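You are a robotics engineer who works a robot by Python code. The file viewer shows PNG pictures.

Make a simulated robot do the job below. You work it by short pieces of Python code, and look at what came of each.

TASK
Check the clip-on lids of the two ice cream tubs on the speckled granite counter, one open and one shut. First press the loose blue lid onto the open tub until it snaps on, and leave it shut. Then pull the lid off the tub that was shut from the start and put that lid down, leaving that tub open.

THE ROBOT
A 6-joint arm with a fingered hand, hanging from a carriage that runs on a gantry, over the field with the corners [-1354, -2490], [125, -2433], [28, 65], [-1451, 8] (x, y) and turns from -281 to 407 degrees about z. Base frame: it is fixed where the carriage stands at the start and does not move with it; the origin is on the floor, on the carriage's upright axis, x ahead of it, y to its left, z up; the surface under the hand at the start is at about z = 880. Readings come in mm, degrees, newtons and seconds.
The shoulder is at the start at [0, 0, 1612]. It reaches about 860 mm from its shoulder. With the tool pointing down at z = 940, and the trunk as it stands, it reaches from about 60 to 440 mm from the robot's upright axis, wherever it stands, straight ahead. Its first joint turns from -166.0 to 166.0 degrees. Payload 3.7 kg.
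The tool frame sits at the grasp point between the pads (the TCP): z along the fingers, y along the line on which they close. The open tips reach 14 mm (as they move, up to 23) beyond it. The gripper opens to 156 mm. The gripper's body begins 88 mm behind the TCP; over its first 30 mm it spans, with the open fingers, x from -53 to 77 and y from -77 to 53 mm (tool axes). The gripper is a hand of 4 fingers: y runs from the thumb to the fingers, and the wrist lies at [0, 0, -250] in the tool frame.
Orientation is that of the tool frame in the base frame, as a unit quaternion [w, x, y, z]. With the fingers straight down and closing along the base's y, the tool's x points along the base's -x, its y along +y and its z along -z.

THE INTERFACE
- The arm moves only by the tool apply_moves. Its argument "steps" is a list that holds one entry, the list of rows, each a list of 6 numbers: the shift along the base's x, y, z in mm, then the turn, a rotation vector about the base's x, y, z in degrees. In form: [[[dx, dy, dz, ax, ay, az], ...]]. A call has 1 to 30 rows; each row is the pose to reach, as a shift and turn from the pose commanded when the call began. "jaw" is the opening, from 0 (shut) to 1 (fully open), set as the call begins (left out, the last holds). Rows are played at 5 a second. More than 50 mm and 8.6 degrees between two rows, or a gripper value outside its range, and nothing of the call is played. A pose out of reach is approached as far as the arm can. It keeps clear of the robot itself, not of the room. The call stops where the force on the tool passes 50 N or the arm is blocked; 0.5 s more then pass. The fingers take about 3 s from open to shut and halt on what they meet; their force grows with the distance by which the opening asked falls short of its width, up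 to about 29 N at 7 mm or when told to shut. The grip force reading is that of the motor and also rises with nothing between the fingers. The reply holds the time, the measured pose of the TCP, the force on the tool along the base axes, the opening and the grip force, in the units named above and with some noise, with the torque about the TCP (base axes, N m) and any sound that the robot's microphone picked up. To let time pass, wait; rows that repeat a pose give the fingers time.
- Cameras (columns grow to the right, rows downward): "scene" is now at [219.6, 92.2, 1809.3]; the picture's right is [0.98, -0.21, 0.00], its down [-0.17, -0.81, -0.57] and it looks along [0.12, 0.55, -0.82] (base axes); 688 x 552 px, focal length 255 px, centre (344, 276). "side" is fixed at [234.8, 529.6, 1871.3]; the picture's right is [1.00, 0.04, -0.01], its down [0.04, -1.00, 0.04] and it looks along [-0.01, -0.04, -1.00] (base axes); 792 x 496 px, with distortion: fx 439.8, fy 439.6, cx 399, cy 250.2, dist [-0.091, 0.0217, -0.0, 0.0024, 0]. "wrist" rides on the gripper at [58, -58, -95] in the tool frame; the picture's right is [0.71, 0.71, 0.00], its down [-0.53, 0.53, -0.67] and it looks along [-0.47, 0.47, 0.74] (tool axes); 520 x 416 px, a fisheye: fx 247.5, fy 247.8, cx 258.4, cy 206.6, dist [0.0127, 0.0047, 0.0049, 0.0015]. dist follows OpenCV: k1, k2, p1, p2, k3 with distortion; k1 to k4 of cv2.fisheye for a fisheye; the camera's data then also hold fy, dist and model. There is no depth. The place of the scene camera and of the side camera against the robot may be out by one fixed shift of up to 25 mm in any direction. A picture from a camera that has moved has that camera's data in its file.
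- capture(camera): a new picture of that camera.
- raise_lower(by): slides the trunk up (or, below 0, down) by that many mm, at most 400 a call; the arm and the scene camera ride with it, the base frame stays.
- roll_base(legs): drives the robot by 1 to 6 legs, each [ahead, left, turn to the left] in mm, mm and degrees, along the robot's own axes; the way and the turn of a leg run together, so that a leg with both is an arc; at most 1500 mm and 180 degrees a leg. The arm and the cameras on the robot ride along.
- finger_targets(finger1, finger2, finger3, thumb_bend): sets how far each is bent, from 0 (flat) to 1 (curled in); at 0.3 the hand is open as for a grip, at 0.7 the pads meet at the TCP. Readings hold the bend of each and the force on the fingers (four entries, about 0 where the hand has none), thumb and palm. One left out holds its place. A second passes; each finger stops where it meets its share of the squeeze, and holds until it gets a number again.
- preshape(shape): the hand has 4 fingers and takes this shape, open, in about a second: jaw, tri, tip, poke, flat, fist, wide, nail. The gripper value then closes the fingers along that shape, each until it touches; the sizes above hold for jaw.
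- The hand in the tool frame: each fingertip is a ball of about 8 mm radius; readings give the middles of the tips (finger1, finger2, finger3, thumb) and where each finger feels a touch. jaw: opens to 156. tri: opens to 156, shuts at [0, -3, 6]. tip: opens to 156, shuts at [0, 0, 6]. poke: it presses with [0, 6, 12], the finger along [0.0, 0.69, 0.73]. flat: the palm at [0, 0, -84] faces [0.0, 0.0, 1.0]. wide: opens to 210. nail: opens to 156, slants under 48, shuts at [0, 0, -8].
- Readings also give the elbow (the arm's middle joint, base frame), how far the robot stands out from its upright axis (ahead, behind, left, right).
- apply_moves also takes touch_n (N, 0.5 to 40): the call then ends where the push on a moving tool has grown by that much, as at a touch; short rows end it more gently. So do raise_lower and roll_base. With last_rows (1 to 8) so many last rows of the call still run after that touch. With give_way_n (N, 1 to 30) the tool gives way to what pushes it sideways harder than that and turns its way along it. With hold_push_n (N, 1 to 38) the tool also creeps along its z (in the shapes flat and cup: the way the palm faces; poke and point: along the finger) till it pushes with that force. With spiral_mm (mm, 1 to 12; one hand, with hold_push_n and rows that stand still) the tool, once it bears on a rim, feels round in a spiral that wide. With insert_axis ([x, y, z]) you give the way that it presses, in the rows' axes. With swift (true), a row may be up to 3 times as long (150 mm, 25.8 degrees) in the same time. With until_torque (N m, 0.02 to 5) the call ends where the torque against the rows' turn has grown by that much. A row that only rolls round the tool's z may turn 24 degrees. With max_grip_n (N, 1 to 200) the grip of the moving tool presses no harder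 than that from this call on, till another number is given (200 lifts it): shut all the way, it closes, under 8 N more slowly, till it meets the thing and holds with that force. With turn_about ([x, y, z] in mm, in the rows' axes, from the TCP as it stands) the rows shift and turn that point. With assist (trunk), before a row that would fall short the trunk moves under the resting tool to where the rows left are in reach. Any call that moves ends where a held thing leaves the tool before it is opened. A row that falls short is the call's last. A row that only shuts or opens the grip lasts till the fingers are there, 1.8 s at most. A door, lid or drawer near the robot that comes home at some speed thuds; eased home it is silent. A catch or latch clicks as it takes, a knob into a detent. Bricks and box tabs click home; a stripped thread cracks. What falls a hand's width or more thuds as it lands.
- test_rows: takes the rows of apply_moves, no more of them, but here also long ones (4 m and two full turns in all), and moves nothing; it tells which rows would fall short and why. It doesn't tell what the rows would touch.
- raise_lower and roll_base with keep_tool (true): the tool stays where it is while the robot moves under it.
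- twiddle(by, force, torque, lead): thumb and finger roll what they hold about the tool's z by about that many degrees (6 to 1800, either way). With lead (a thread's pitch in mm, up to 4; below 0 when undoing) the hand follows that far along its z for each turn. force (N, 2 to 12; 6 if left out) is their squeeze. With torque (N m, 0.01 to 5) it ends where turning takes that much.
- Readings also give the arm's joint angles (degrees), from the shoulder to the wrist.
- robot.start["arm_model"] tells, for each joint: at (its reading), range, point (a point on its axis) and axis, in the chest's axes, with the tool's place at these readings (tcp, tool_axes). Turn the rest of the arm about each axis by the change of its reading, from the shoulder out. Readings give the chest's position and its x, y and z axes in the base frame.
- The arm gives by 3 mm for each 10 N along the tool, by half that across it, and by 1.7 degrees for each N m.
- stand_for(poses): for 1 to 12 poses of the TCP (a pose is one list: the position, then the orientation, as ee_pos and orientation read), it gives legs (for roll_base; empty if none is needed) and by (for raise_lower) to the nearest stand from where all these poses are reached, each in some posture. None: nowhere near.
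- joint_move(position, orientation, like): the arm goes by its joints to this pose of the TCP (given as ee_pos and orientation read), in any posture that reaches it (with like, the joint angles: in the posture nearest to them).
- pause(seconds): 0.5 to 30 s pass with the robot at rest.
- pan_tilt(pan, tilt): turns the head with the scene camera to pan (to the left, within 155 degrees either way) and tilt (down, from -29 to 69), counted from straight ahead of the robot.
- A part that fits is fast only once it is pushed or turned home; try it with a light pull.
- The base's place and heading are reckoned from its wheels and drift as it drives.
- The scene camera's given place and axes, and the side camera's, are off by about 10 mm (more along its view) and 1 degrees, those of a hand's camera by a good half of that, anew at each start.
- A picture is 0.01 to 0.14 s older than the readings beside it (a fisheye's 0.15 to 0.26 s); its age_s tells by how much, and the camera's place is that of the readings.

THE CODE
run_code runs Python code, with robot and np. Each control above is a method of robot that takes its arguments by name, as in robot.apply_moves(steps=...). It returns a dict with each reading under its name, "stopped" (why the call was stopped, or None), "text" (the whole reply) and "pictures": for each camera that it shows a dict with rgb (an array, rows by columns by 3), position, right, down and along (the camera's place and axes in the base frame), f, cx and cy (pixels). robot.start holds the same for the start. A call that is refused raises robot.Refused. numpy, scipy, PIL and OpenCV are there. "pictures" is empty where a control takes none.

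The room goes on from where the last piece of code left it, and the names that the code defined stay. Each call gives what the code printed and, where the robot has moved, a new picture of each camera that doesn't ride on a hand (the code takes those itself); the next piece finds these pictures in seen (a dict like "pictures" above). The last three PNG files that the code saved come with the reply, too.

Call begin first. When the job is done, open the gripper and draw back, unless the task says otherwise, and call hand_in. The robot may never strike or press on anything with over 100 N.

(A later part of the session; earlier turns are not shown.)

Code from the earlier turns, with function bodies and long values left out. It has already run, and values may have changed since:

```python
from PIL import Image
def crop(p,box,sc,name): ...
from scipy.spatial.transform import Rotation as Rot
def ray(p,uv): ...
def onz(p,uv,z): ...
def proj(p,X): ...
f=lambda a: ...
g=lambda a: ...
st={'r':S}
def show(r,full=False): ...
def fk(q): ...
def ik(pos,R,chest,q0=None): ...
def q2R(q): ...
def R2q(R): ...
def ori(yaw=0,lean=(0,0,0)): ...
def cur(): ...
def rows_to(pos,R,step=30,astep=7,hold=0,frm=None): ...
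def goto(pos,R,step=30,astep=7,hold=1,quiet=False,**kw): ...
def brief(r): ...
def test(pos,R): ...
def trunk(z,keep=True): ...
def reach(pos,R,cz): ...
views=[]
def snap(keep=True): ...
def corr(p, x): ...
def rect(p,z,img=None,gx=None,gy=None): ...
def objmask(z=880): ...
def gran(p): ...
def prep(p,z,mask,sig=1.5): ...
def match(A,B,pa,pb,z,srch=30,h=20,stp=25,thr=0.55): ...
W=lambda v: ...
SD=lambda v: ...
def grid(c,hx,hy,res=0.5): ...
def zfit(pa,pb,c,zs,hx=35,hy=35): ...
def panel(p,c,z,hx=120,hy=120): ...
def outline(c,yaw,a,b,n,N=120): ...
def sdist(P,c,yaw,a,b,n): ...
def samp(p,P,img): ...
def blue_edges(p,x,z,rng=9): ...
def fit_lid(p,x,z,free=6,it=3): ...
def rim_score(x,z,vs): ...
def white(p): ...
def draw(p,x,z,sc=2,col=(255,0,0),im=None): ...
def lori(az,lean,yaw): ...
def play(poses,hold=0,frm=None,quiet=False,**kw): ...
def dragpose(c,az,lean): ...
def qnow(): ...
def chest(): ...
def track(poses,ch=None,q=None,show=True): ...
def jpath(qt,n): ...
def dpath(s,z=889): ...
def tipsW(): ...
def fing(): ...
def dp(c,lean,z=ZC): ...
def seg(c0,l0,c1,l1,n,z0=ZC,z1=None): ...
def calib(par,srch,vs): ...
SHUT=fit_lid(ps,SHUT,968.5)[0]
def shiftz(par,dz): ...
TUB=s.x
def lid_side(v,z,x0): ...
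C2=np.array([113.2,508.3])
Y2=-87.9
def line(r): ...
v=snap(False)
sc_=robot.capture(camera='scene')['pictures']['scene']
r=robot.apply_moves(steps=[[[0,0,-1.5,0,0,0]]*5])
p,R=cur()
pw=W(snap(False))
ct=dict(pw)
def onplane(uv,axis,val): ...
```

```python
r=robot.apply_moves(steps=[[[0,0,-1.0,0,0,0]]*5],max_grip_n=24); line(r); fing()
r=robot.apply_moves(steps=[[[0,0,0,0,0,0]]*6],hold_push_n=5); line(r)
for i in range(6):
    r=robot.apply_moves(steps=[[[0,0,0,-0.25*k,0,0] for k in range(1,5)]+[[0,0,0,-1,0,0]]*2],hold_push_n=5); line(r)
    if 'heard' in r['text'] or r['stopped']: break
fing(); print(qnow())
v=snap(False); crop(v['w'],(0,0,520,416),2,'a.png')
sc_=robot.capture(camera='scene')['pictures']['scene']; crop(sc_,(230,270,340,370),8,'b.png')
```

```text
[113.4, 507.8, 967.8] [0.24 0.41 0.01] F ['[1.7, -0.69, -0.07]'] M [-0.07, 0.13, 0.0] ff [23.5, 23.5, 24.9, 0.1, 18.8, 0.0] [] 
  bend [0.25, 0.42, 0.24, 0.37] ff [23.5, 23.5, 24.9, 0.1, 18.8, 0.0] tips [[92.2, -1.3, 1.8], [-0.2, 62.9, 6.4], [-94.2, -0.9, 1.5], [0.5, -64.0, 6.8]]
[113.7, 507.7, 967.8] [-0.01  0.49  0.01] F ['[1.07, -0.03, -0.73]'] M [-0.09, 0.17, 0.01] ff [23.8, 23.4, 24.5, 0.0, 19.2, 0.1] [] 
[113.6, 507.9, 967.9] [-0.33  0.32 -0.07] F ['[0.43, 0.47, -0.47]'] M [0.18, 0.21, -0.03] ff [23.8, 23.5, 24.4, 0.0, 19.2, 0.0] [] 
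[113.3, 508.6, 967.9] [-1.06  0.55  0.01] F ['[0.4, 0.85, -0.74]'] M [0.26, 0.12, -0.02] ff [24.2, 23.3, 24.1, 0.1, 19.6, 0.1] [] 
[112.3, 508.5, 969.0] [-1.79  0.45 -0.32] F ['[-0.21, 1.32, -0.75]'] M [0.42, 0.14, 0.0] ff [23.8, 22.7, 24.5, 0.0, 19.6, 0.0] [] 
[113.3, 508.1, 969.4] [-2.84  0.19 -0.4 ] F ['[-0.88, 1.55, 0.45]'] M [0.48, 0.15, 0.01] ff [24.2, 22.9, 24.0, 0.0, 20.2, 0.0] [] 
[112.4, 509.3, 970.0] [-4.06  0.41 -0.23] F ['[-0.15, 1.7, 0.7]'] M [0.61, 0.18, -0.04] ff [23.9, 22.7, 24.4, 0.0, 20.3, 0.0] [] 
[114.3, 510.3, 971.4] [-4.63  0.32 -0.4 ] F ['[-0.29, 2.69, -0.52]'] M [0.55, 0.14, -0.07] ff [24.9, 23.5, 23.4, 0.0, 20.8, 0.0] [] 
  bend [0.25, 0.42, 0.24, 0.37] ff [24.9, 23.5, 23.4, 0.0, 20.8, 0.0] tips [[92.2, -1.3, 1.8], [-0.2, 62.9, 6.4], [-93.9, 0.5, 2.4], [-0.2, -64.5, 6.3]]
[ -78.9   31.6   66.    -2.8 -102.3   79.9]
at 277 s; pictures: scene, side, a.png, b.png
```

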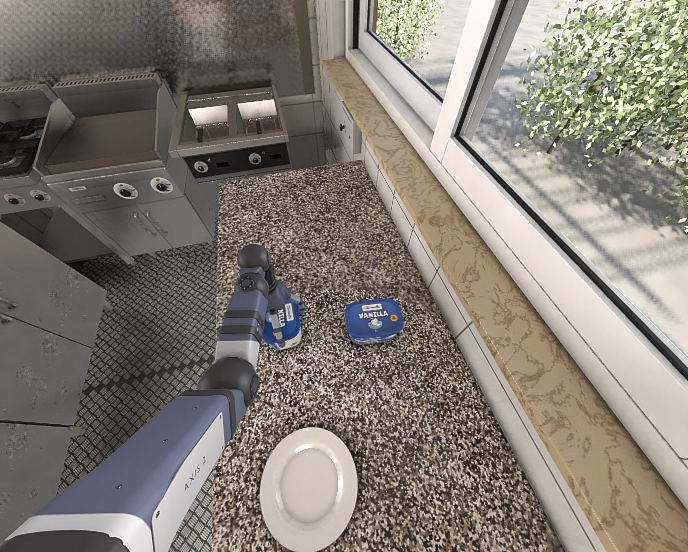

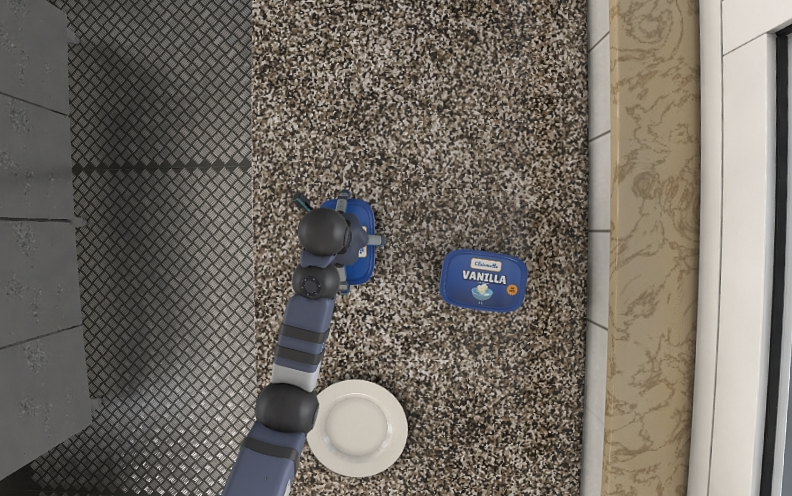

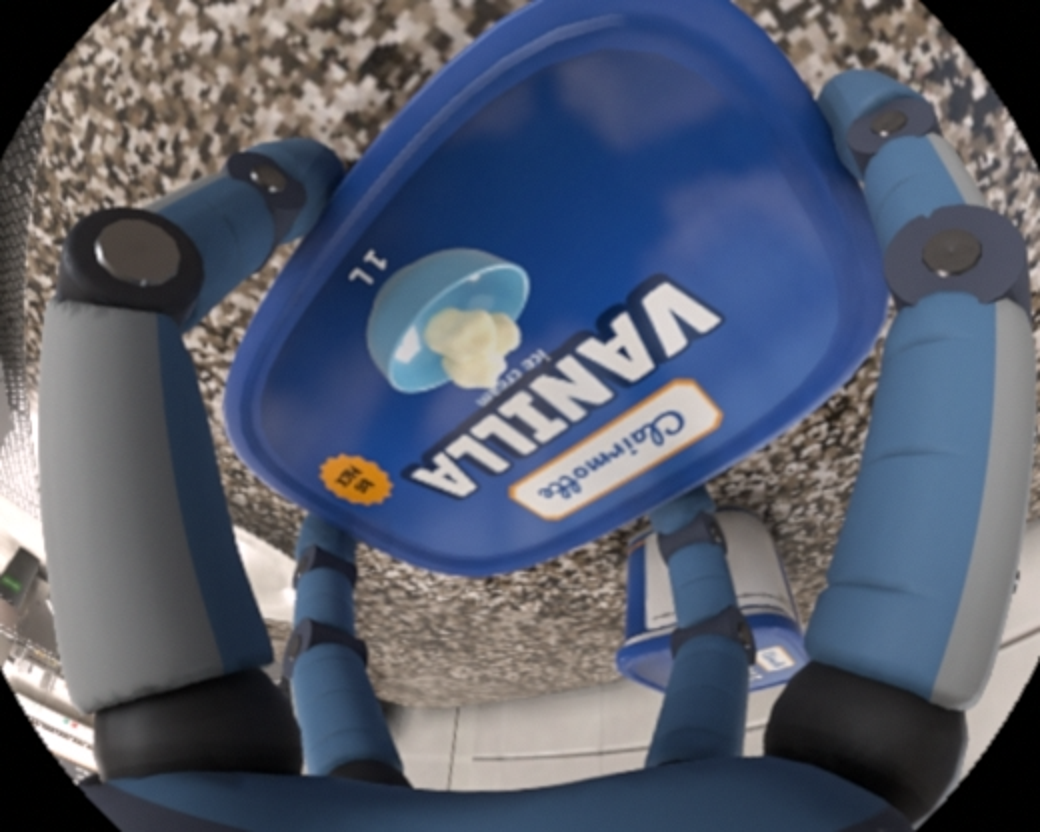

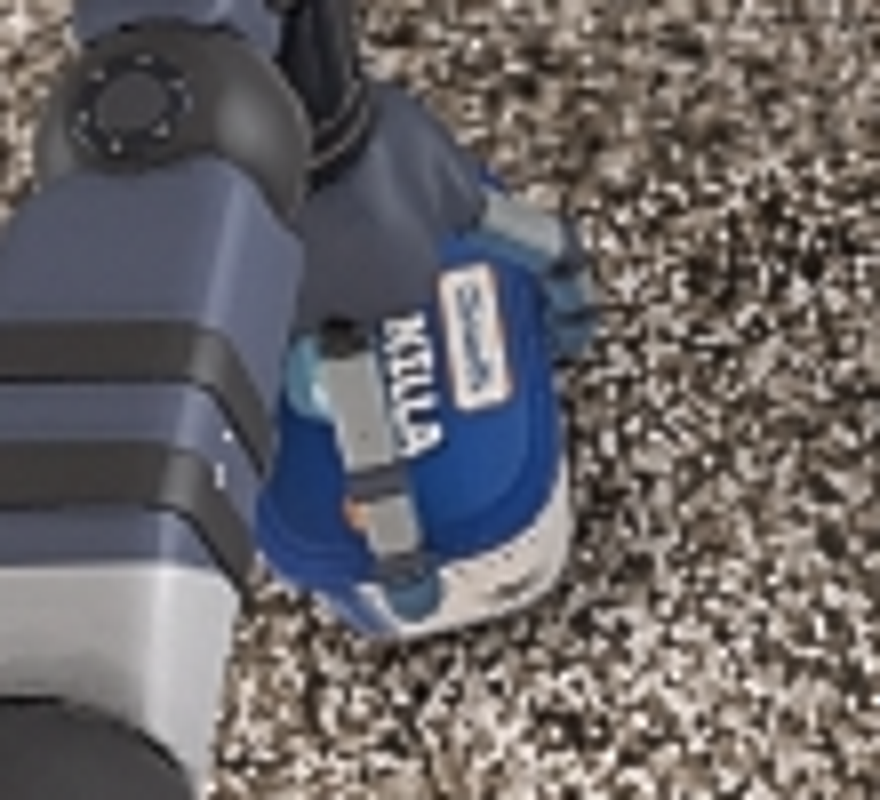

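```python
done=False
for F in (12,12,12,19,19,19):
    r=robot.apply_moves(steps=[[[0,0,0,-0.2*k,0,0] for k in range(1,5)]+[[0,0,0,-0.8,0,0]]*2],hold_push_n=F); line(r)
    if 'heard' in r['text'] or r['stopped']: done=True; break
fing(); print(qnow())
v=snap(False); crop(v['w'],(0,0,520,416),2,'a.png')
sc_=robot.capture(camera='scene')['pictures']['scene']; crop(sc_,(230,270,340,370),8,'b.png')
```

```text
[114.3, 510.4, 970.5] [-5.12  0.64 -0.07] F ['[-0.04, -0.37, 7.6]'] M [0.76, 0.25, 0.01] ff [23.1, 22.1, 24.7, 0.0, 19.6, 0.0] [] 
[113.6, 511.3, 972.3] [-5.85  0.38 -0.15] F ['[-0.35, 0.8, 6.19]'] M [0.89, 0.26, -0.01] ff [24.0, 22.5, 23.5, 0.1, 20.3, 0.0] [] 
[113.4, 511.7, 971.9] [-6.49  0.37  0.01] F ['[-0.22, 1.49, 6.48]'] M [0.9, 0.24, -0.07] ff [24.0, 22.1, 23.4, 0.0, 20.9, 0.1] [] 
[115.0, 511.3, 971.3] [-6.99  0.68 -0.07] F ['[0.12, -1.09, 13.96]'] M [1.07, 0.23, -0.04] ff [22.9, 20.7, 24.3, 0.0, 19.9, 0.1] [] 
[114.2, 513.0, 972.3] [-7.39  0.59  0.09] F ['[-0.71, -0.51, 14.21]'] M [1.13, 0.29, 0.03] ff [23.2, 20.8, 24.3, 0.0, 19.5, 0.0] [] 
[113.3, 512.8, 971.7] [-8.2   0.58  0.17] F ['[-0.07, -0.12, 13.8]'] M [1.12, 0.4, 0.01] ff [23.5, 21.2, 24.1, 0.0, 19.8, 0.1] [] 
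  bend [0.25, 0.42, 0.24, 0.37] ff [23.5, 21.2, 24.1, 0.0, 19.8, 0.1] tips [[92.2, -1.3, 1.8], [-0.6, 62.0, 5.8], [-94.4, -0.5, 2.7], [-0.2, -64.5, 6.3]]
[ -78.7   36.    57.7   -5.2 -101.9   81.5]
at 286 s; pictures: scene, side, a.png, b.png
```

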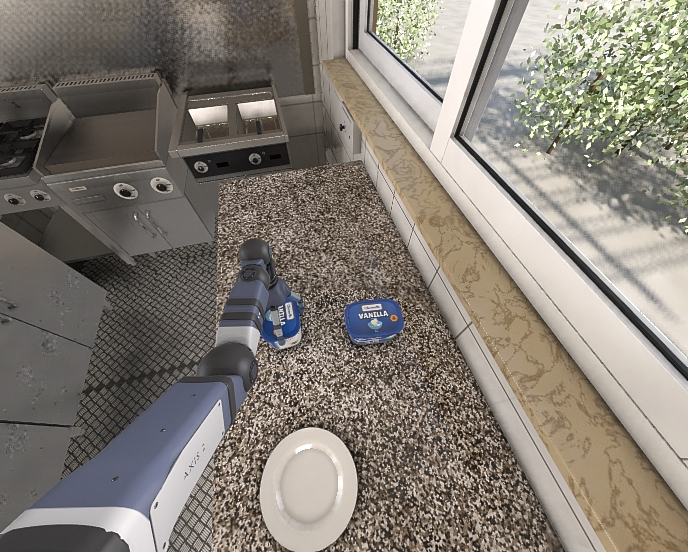

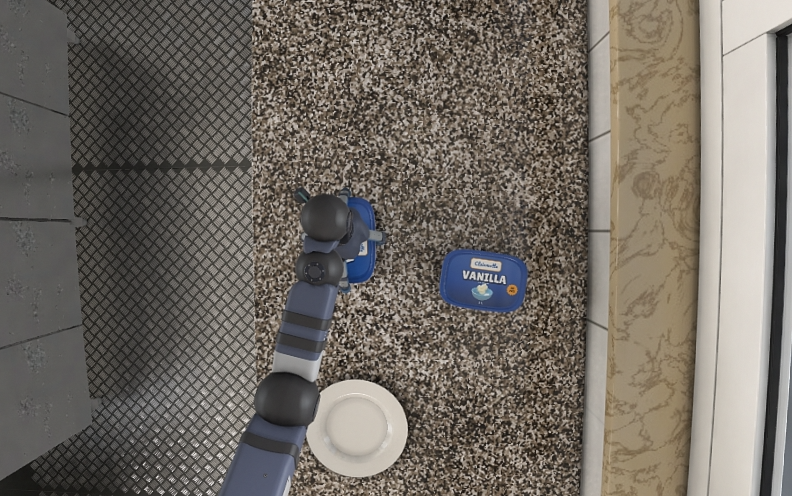

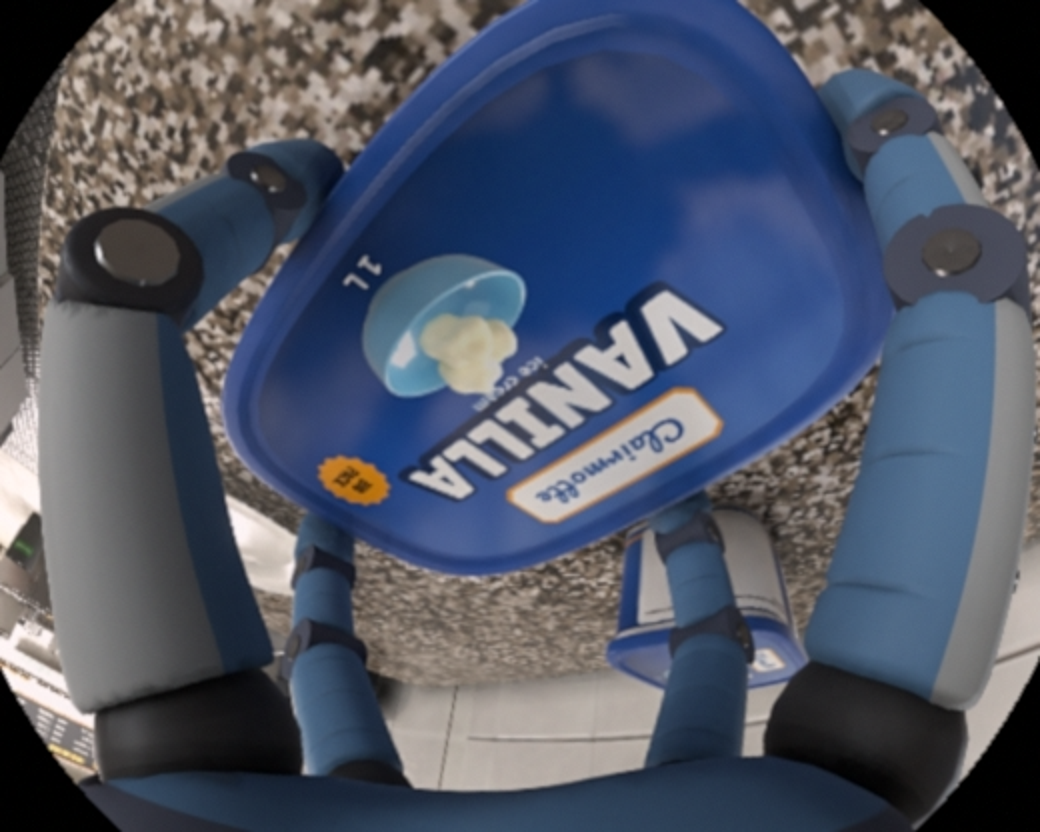

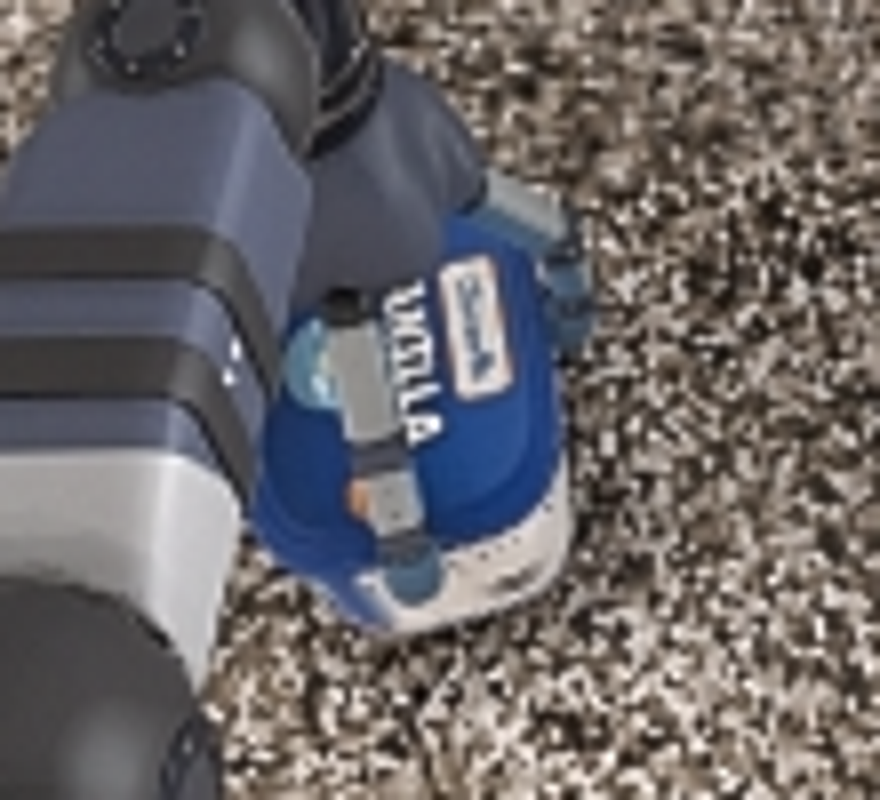

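```python
for i in range(3):
    r=robot.apply_moves(steps=[[[0,-1.0*k,0,-0.2*k,0,0] for k in range(1,5)]],hold_push_n=19); line(r)
    if 'heard' in r['text'] or r['stopped']: done=True; break
fing(); print(qnow())
v=snap(False); crop(v['w'],(0,0,520,416),2,'a.png')
sc_=robot.capture(camera='scene')['pictures']['scene']; crop(sc_,(230,270,340,370),8,'b.png')
```

```text
[114.1, 511.6, 969.3] [-8.61  0.65 -0.15] F [-1.9, 4.7, 10.6] M [1.34, 0.39, -0.01] ff [25.0, 20.5, 23.0, 0.0, 20.4, 0.0] [] 
[114.1, 508.8, 967.5] [-9.1   0.64 -0.23] F [-0.9, 4.1, 11.7] M [1.49, 0.45, -0.06] ff [28.4, 21.5, 21.9, 0.0, 21.6, 0.1] [] 
[115.0, 504.8, 966.8] [-9.35  0.88 -0.23] F [0.0, 5.7, 12.7] M [1.62, 0.41, -0.08] ff [28.0, 21.2, 20.3, 0.1, 22.0, 0.0] [] 
  bend [0.27, 0.43, 0.24, 0.37] ff [28.0, 21.2, 20.3, 0.1, 22.0, 0.0] tips [[91.8, -1.4, 1.8], [0.0, 61.7, 6.6], [-92.9, -2.8, 1.7], [-0.2, -64.5, 6.3]]
[ -78.5   35.1   58.3   -4.6 -102.9   81.1]
at 290 s; pictures: scene, side, a.png, b.png
```

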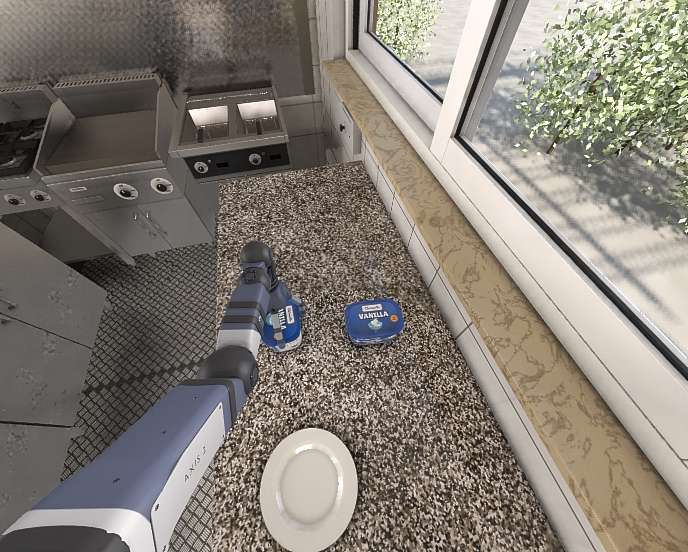

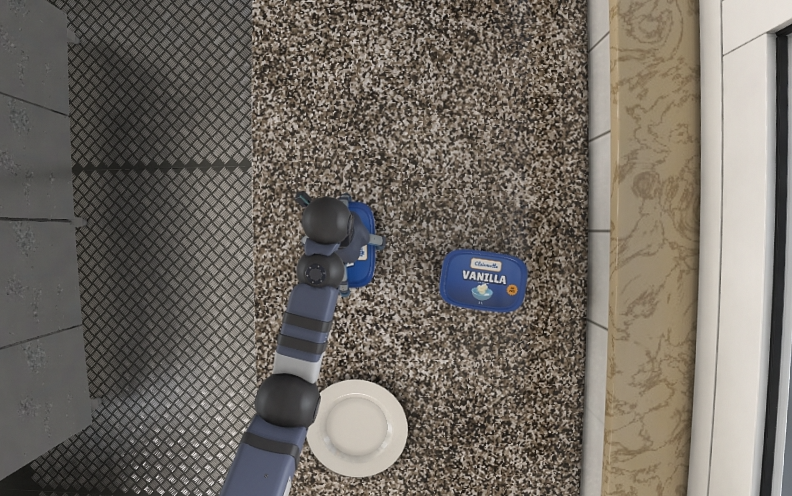

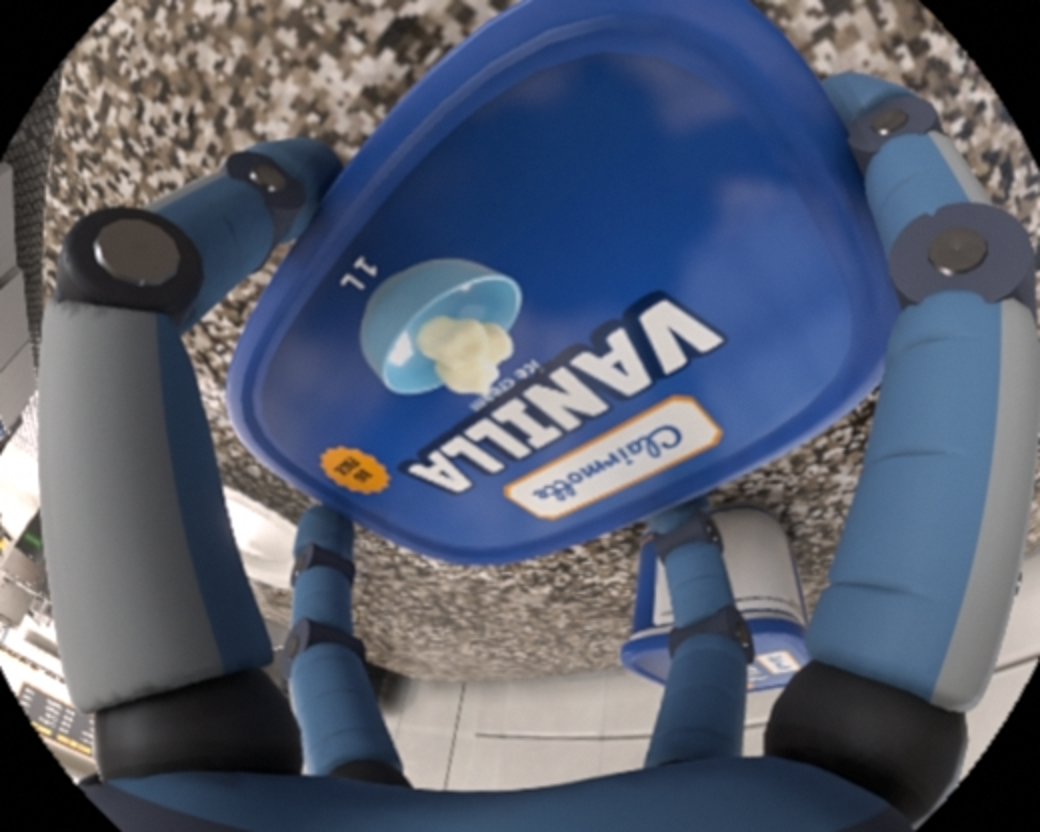

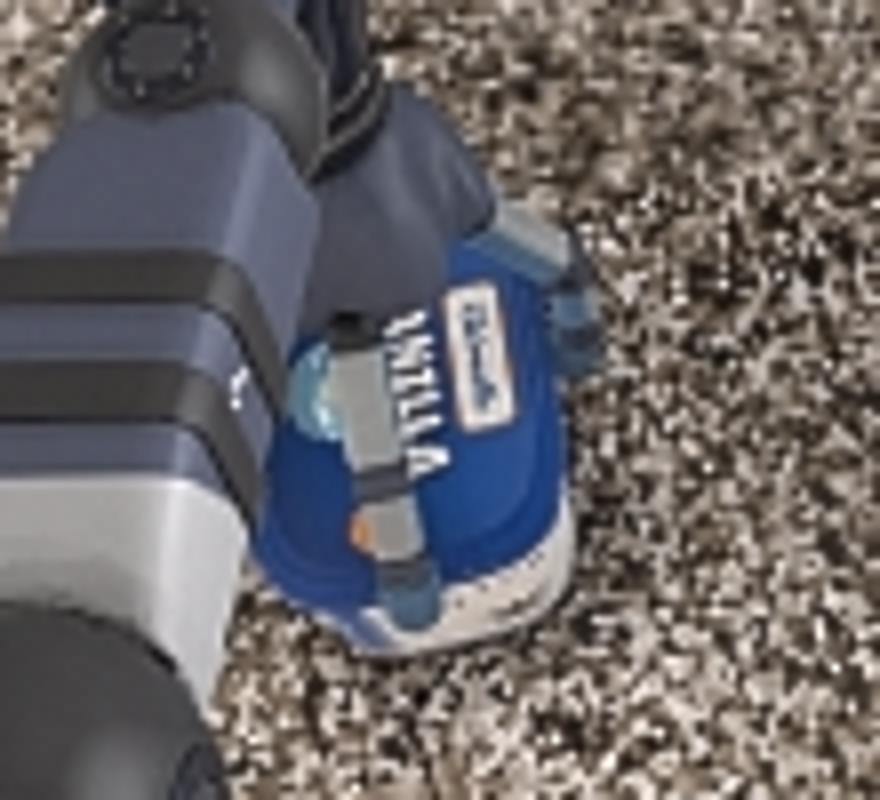

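```python
r=robot.apply_moves(steps=[[[0,0.5*k,0,0.6*k,0,0] for k in range(1,9)]+[[0,4,0,4.8,0,0]]*3],hold_push_n=6); line(r)
r=robot.apply_moves(steps=[[[0,0,0,0,0,0]]*5],max_grip_n=4); line(r)
r=robot.apply_moves(steps=[[[0,0,0,0,0,0]]*6],jaw=0.95); line(r); fing()
goto([113,505,1015],ori(Y2),step=6,astep=1,hold=2)
v=snap(); o=fit_lid(W(v),SHUT+[0,-5,0,0,0,0],971,free=6,it=5); print(o); print(fit_lid(SD(v),o[0],971,free=3))
crop(v['w'],(0,0,520,416),2,'a.png')
```

```text
[113.3, 500.0, 969.0] [-8.03  0.42 -0.07] F ['[-0.12, -1.23, -0.54]'] M [0.22, 0.13, 0.02] ff [25.5, 21.1, 20.9, 0.0, 22.3, 0.0] [] 
[113.6, 500.2, 968.9] [-7.87  0.26 -0.23] F ['[0.92, -1.43, 0.45]'] M [0.28, 0.02, -0.03] ff [6.4, 3.6, 5.0, 0.0, 2.5, 0.1] [] 
[113.7, 500.6, 969.4] [-7.63  0.35 -0.23] F ['[-0.1, -0.12, -0.67]'] M [-0.03, 0.02, 0.01] ff [0.1, 0.0, 0.0, 0.0, 0.1, 0.0] [] 
  bend [0.11, 0.12, 0.11, 0.0] ff [0.1, 0.0, 0.0, 0.0, 0.1, 0.0] tips [[108.3, 0.7, -7.6], [0.1, 107.3, -7.2], [-108.4, 0.4, -7.8], [0.0, -108.4, -9.0]]
t 299.8 pos [113.0, 503.9, 1014.6] yaw/rx/ry [-87.73  -0.56  -0.25] F [0.3, -0.1, 0.9] M [-0.03, 0.0, -0.03] w 198.4 gf 0.1 stop None
    ['mean force: [-0.03, -0.32, -0.07]', "joints allow a turn about the tool's z of: [90.0, -250.0]"]
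(array([113.61, 496.68,  92.55,  87.26,  59.9 ,   3.9 ]), 113, 0.13)
(array([112.57, 498.48,  92.75,  87.26,  59.9 ,   3.9 ]), 69, 0.47)
at 300 s; pictures: scene, side, a.png
```

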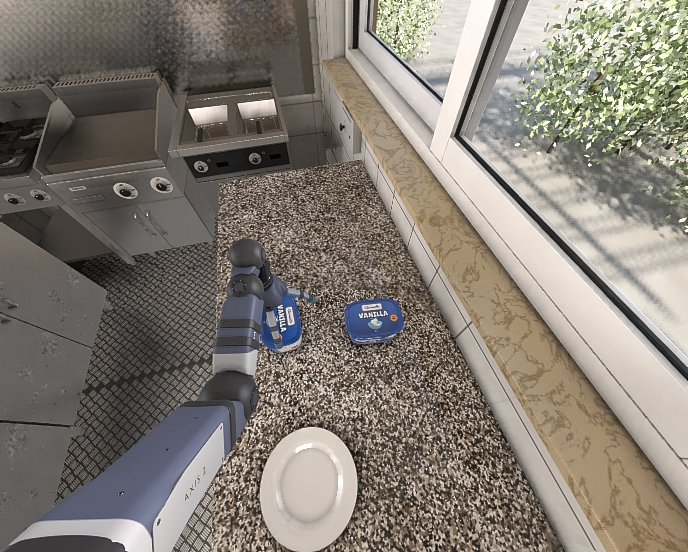

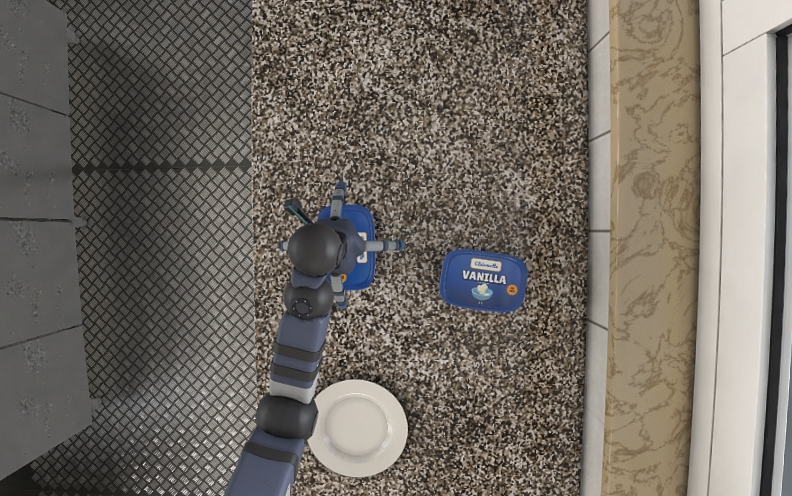

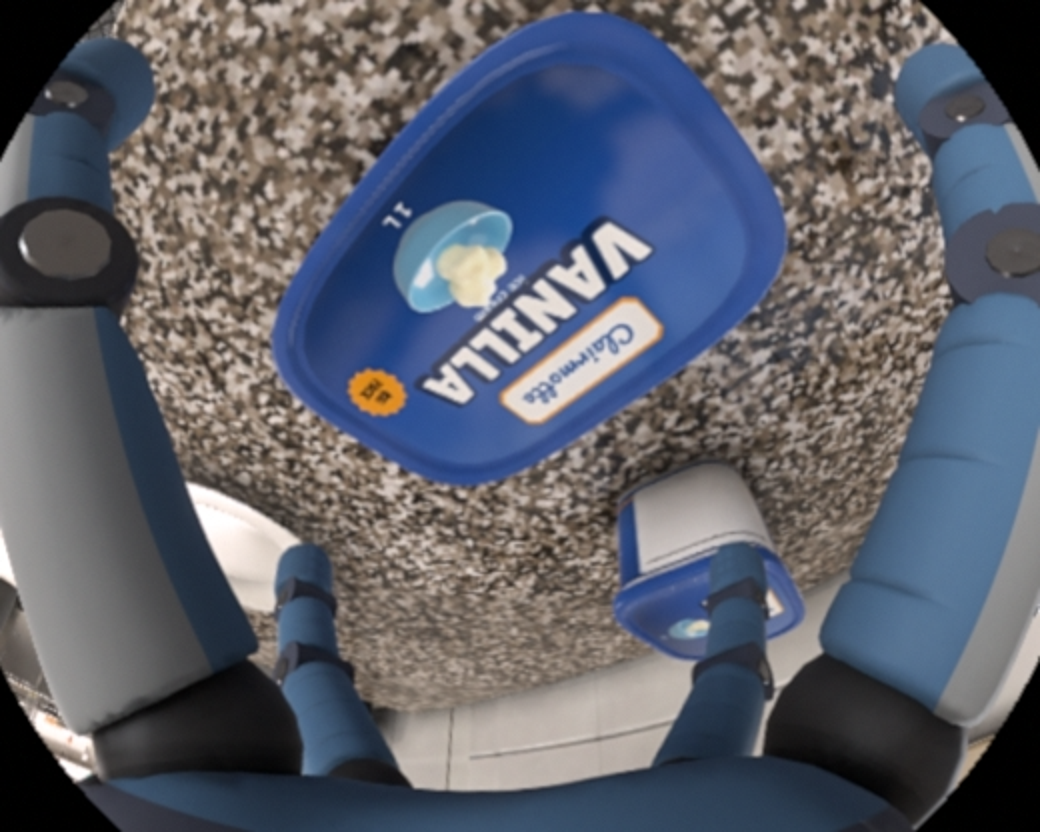

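```python
SH0=SHUT.copy(); SH0[:3]=[113.0,508.5,92.1]
pw=W(views[8]); im=None
im=draw(pw,[113,508.5,92.1,86.7,59.8,3.9],963,5,(255,0,0))
for (a,b,col) in ((70,46,(0,255,0)),(74,50,(255,255,0))): im=draw(pw,[113,508.5,92.1,a,b,3.9],880.2,5,col,im)
Image.fromarray(im[600:1400,650:1750]).save('a.png')
pw=W(views[1]); im=draw(pw,TUB,969.5,6,(255,0,0))
for (a,b,col) in ((70,46,(0,255,0)),(74,50,(255,255,0))): im=draw(pw,[*TUB[:3],a,b,3.9],880.2,6,col,im)
Image.fromarray(im[720:1700,1200:2350]).save('b.png')
T2=np.array([113.1,497.6,92.6])
def mpose(xp,z,th,T=None):
    T=T2 if T is None else T
    u=np.array([np.cos(np.radians(T[2])),np.sin(np.radians(T[2]))])
    R=lori(T[2],th,T[2]-180); c=np.r_[T[:2]-u*xp,z]
    return c-R@np.array([0,0,6.]),R
print(chest(),qnow())
track([mpose(0,1010,0),mpose(20,1020,10),mpose(40,1030,20),mpose(60,1040,30),mpose(65,1040,40),mpose(65,947,40),mpose(28,947,40),mpose(28,947,25)]);
```

```text
[  25.3   62.1 1490.6] [ -78.9   28.2   81.3   -0.7 -110.    77.3]
[[ -78.6   26.7   84.5    0.  -111.2   76.     0. ]
 [ -77.8   16.9  101.7    7.8 -109.1   68.     0. ]
 [ -77.8    8.1  114.6   20.9 -104.2   55.7    0. ]
 [ -80.5    1.1  123.9   47.5  -98.2   32.2    0. ]
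 [ -83.4    0.9  128.4   84.   -95.8   -1.1   15. ]
 [ -84.8    0.8  123.8   84.   -94.2   -0.4   92.8]
 [ -86.8    5.3  119.2   84.   -92.8    1.3   97.5]
 [ -86.8   11.8  101.7   84.   -92.1    0.7   35.4]]
at 300 s; pictures: a.png, b.png
```

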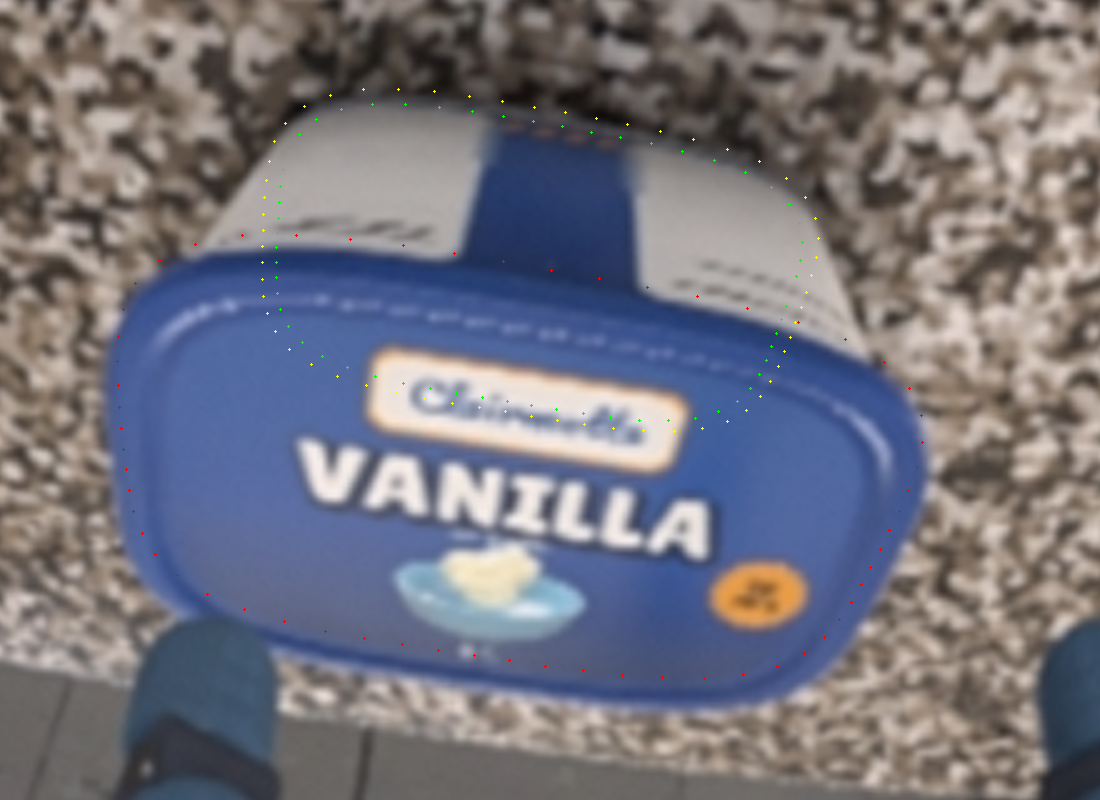

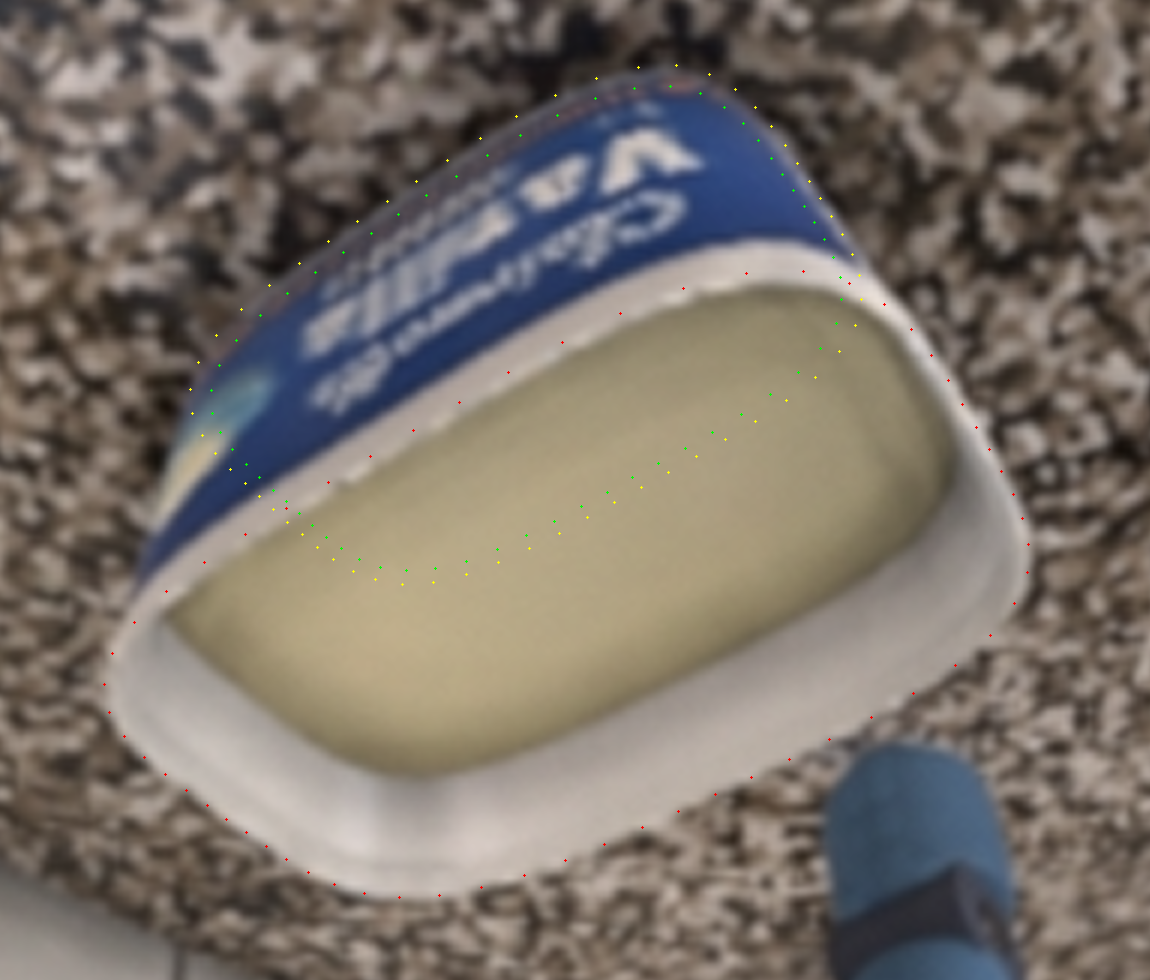

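```python
for cz in (1490,1550,1600):
    ch=np.array([25.3,62.1,cz]); print(cz)
    track([mpose(60,1050,40),mpose(60,947,40),mpose(28,947,40),mpose(28,947,30),mpose(28,947,22),mpose(28,1000,22)],ch=ch,q=np.array([-70,0,110,-15,-70,90.]))
```

```text
1490
[[-49.5  -1.  121.4 -84.  -63.9 138.5  27.9]
 [-51.8  -9.  105.9 -47.1 -54.9  97.8   0. ]
 [-57.9  -4.9 101.6 -40.1 -55.4  96.8   0. ]
 [-60.4   2.1 100.1 -49.3 -69.4 108.9   0. ]
 [-61.1  10.8  93.9 -69.4 -77.9 129.4   0. ]
 [-61.8  15.4  94.1 -84.  -79.1 145.2  35.3]]
1550
[[-48.2  -5.5 114.2 -67.2 -60.8 117.4   0. ]
 [-55.2  -9.   92.  -33.  -44.2  84.    0. ]
 [-60.7  -4.5  87.7 -28.2 -44.1  85.    0. ]
 [-64.9   0.2  88.3 -26.6 -58.7  88.7   0. ]
 [-67.6   5.1  86.  -26.1 -68.9  91.3   0. ]
 [-61.9   9.2  93.8 -61.1 -77.4 121.8   0. ]]
1600
[[-52.3  -9.2 104.4 -44.8 -53.8  95.7   0. ]
 [-56.9  -6.4  77.8 -26.9 -34.   77.    0. ]
 [-62.   -1.7  73.1 -23.  -33.3  78.8   0. ]
 [-66.6   2.   75.  -19.1 -48.   81.5   0. ]
 [-69.7   6.4  73.3 -16.  -58.2  82.4   0. ]
 [-67.4   5.1  86.6 -27.1 -69.5  92.1   0. ]]
at 300 s; pictures: none, as the robot has not moved
```

```python
r=robot.preshape(shape='jaw'); st['r']=r
trunk(1600,keep=False)
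p,R=mpose(62,1045,40); qt,e=ik(p,R,chest(),[-52,-9,104,-44,-54,95]); print(qt,e)
P=jpath(qt,16)
tp=np.array([[86,0,6],[0,86,6],[-86,0,6],[0,-86,6.]])
print(np.array([np.r_[a,(tp@b.T+a)[:,2].min()] for a,b in P]))
assert min((tp@b.T+a)[:,2].min() for a,b in P)>985
r=play(P,hold=2); print(qnow())
r=robot.finger_targets(finger3=0.36); brief(r); fing()
v=snap(False); crop(v['w'],(0,0,520,416),2,'a.png')
```

```text
t 303.1 pos [112.4, 504.1, 1120.7] yaw/rx/ry [-87.73  -0.64  -0.17] F [-0.7, -0.8, 0.4] M [0.0, -0.01, -0.01] w 155.4 gf 0.1 stop None
chest [25.7, 60.8, 1600.8] [-78.9, 28.1, 0.0, 81.3, -0.7, -109.9, 77.3]
[-52.6   -9.48 103.24 -43.13 -52.81  94.01] 3.698338770385846e-13
[[ 124.87  501.89 1108.92 1100.22]
 [ 135.81  499.21 1098.1  1085.86]
 [ 145.16  496.09 1088.22 1072.42]
 [ 152.88  492.59 1079.28 1059.92]
 [ 158.91  488.73 1071.28 1048.35]
 [ 163.23  484.54 1064.22 1037.73]
 [ 165.84  480.07 1058.11 1028.07]
 [ 166.73  475.35 1052.96 1019.39]
 [ 165.91  470.39 1048.79 1011.72]
 [ 163.41  465.25 1045.62 1005.1 ]
 [ 159.26  459.94 1043.49  999.56]
 [ 153.53  454.49 1042.43  995.14]
 [ 146.26  448.92 1042.47  991.89]
 [ 137.54  443.28 1043.65  989.87]
 [ 127.45  437.56 1046.01  989.13]
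 [ 116.09  431.81 1049.6   989.72]]
t 306.8 pos [116.1, 432.8, 1051.0] yaw/rx/ry [-86.77  40.15   2.21] F [-0.2, 0.7, 0.1] M [-0.02, 0.01, 0.03] w 155.4 gf 0.2 stop None
    ['mean force: [-0.03, -0.14, 0.13]', "joints allow a turn about the tool's z of: [70.0, -260.0]"]
[-52.7  -9.5 103.7 -43.3 -53.   94.5]
t 307.8 pos [116.4, 432.9, 1050.9] yaw/rx/ry [-86.77  40.15   2.21] F [-0.6, 0.2, -0.3] M [0.02, 0.01, 0.05] w 106.7 gf 0.0 stop None
    ['mean force: [0.13, -0.07, -0.02]']
  bend [0.3, 0.3, 0.31, 0.3] ff [0.1, 0.0, 0.1, 0.0, 0.0, 0.0] tips [[85.5, -0.4, 6.0], [0.4, 86.2, 6.1], [-84.0, -0.3, 5.9], [-0.3, -86.4, 5.5]]
at 308 s; pictures: scene, side, a.png
```

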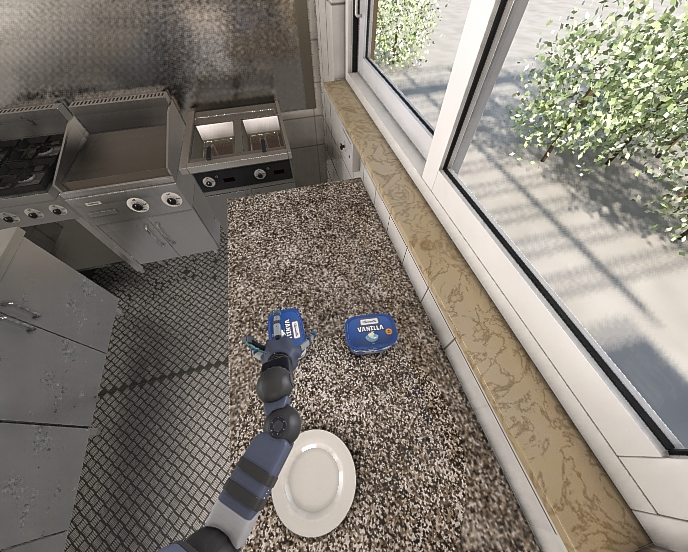

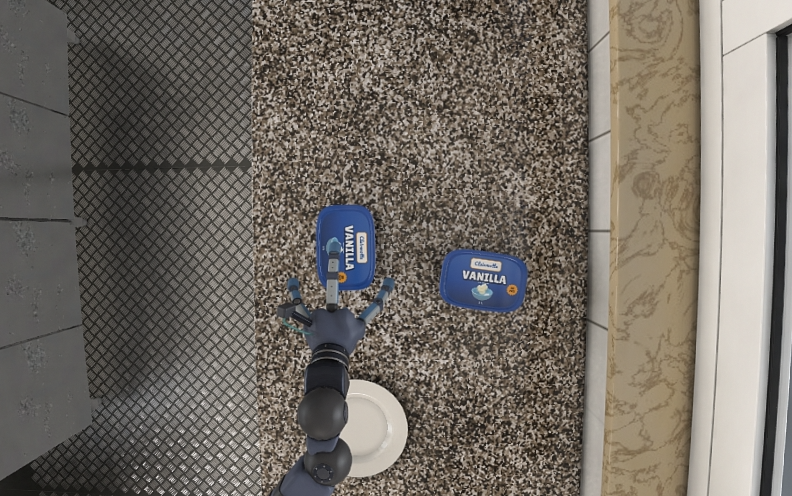

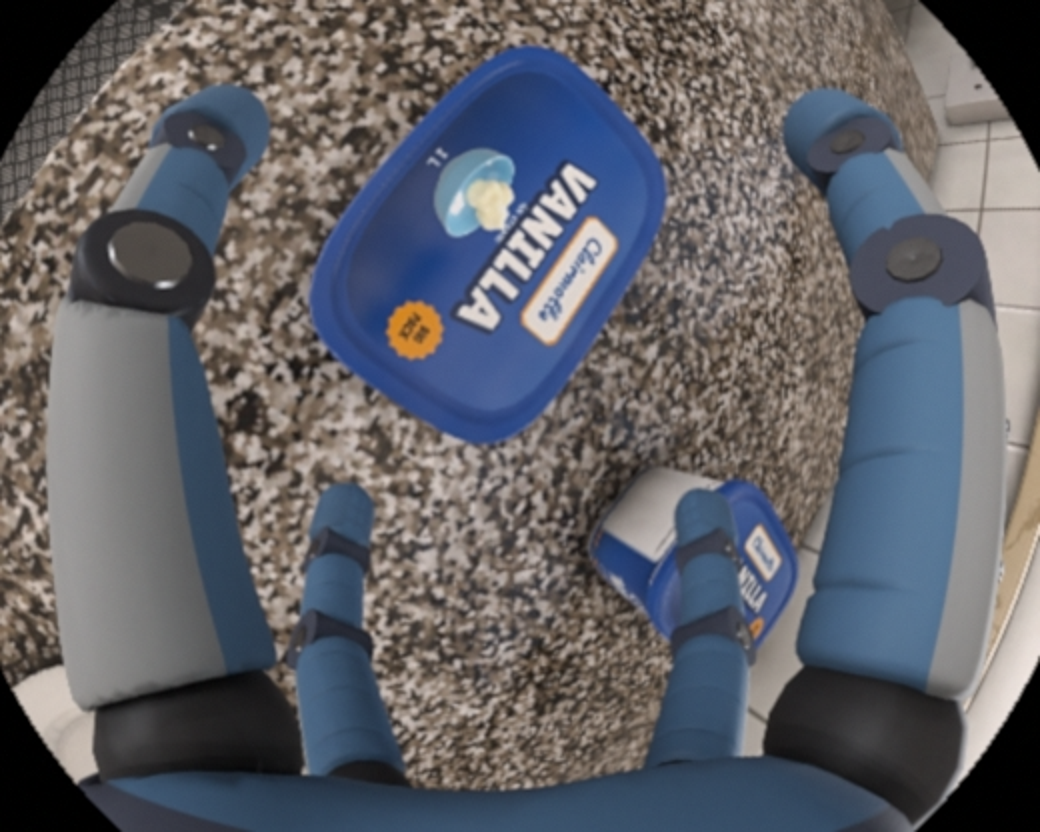

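```python
o=fit_lid(SD(v),np.r_[T2,86.7,59.9,3.85],970.5,free=3); print(o, fit_lid(W(v),o[0],971,free=6)); T2=o[0][:3].copy()
def tubc(X,T=None):
    T=T2 if T is None else T
    u=np.array([np.cos(np.radians(T[2])),np.sin(np.radians(T[2]))]); n=np.array([u[1],-u[0]])
    X=np.atleast_2d(X); return np.c_[-(X[:,:2]-T[:2])@u,(X[:,:2]-T[:2])@n,X[:,2]]
def touches(r=None):
    r=st['r'] if r is None else r
    l=[l for l in r['text'].split('\n') if l.startswith('touch')]
    if not l: return
    t=eval(l[0].split(': ',1)[1].replace('-,','None,').replace('-]','None]'))
    p=np.array(r['ee_pos']); R=q2R(r['orientation'])
    for nm,x in zip(('f1','f2','f3','th'),t):
        if x is not None: print('   touch',nm,'tool',x,'tub',tubc(R@np.array(x)+p)[0].round(1))
r=robot.apply_moves(steps=[[[0,0,0,0,0,0]]*4],max_grip_n=12); st['r']=r; fing()
goto(*mpose(60,975,40),step=10,hold=1,touch_n=4); fing(); print(tubc(tipsW()))
goto(*mpose(55,948,40),step=4,hold=1,touch_n=3); fing(); print(tubc(tipsW()))
v=snap(False); crop(v['w'],(0,0,520,416),2,'a.png')
```

```text
(array([112.71, 498.68,  92.74,  86.7 ,  59.9 ,   3.85]), 111, 0.16) (array([112.17, 498.61,  92.73,  86.7 ,  59.47,   3.92]), 120, 0.18)
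  bend [0.3, 0.3, 0.35, 0.3] ff [0.1, 0.0, 0.0, 0.0, 0.0, 0.0] tips [[85.5, -0.4, 6.0], [0.4, 86.2, 6.1], [-75.7, 0.7, 4.9], [-0.3, -86.4, 5.5]]
t 312.8 pos [115.4, 433.3, 979.5] yaw/rx/ry [-86.15  40.06   2.53] F [-1.0, -0.6, -0.2] M [0.01, 0.06, 0.02] w 106.7 gf 0.1 stop None
    ["joints allow a turn about the tool's z of: [90.0, -250.0]"]
  bend [0.3, 0.3, 0.36, 0.3] ff [0.0, 0.0, 0.1, 0.0, 0.0, 0.0] tips [[85.5, -0.4, 6.0], [0.4, 86.2, 6.1], [-74.4, 0.0, 6.6], [-0.3, -86.4, 5.5]]
[[  -3.8    -1.05 1030.02]
 [  60.89   85.74  975.03]
 [ 118.07   -0.29  926.5 ]
 [  62.43  -86.85  975.17]]
t 314.7 pos [116.1, 440.9, 951.6] yaw/rx/ry [-86.71  39.57   1.96] F [-0.7, 0.2, -0.3] M [0.01, -0.01, 0.01] w 106.7 gf 0.0 stop None
    ["joints allow a turn about the tool's z of: [90.0, -250.0]"]
  bend [0.3, 0.3, 0.36, 0.3] ff [0.0, 0.0, 0.1, 0.0, 0.0, 0.0] tips [[85.5, -0.4, 6.0], [0.4, 86.2, 6.1], [-74.4, 0.0, 6.6], [-0.3, -86.4, 5.5]]
[[ -11.82    0.36 1001.49]
 [  53.99   86.85  947.36]
 [ 110.99    0.56  899.08]
 [  54.29  -85.75  946.96]]
at 315 s; pictures: scene, side, a.png
```

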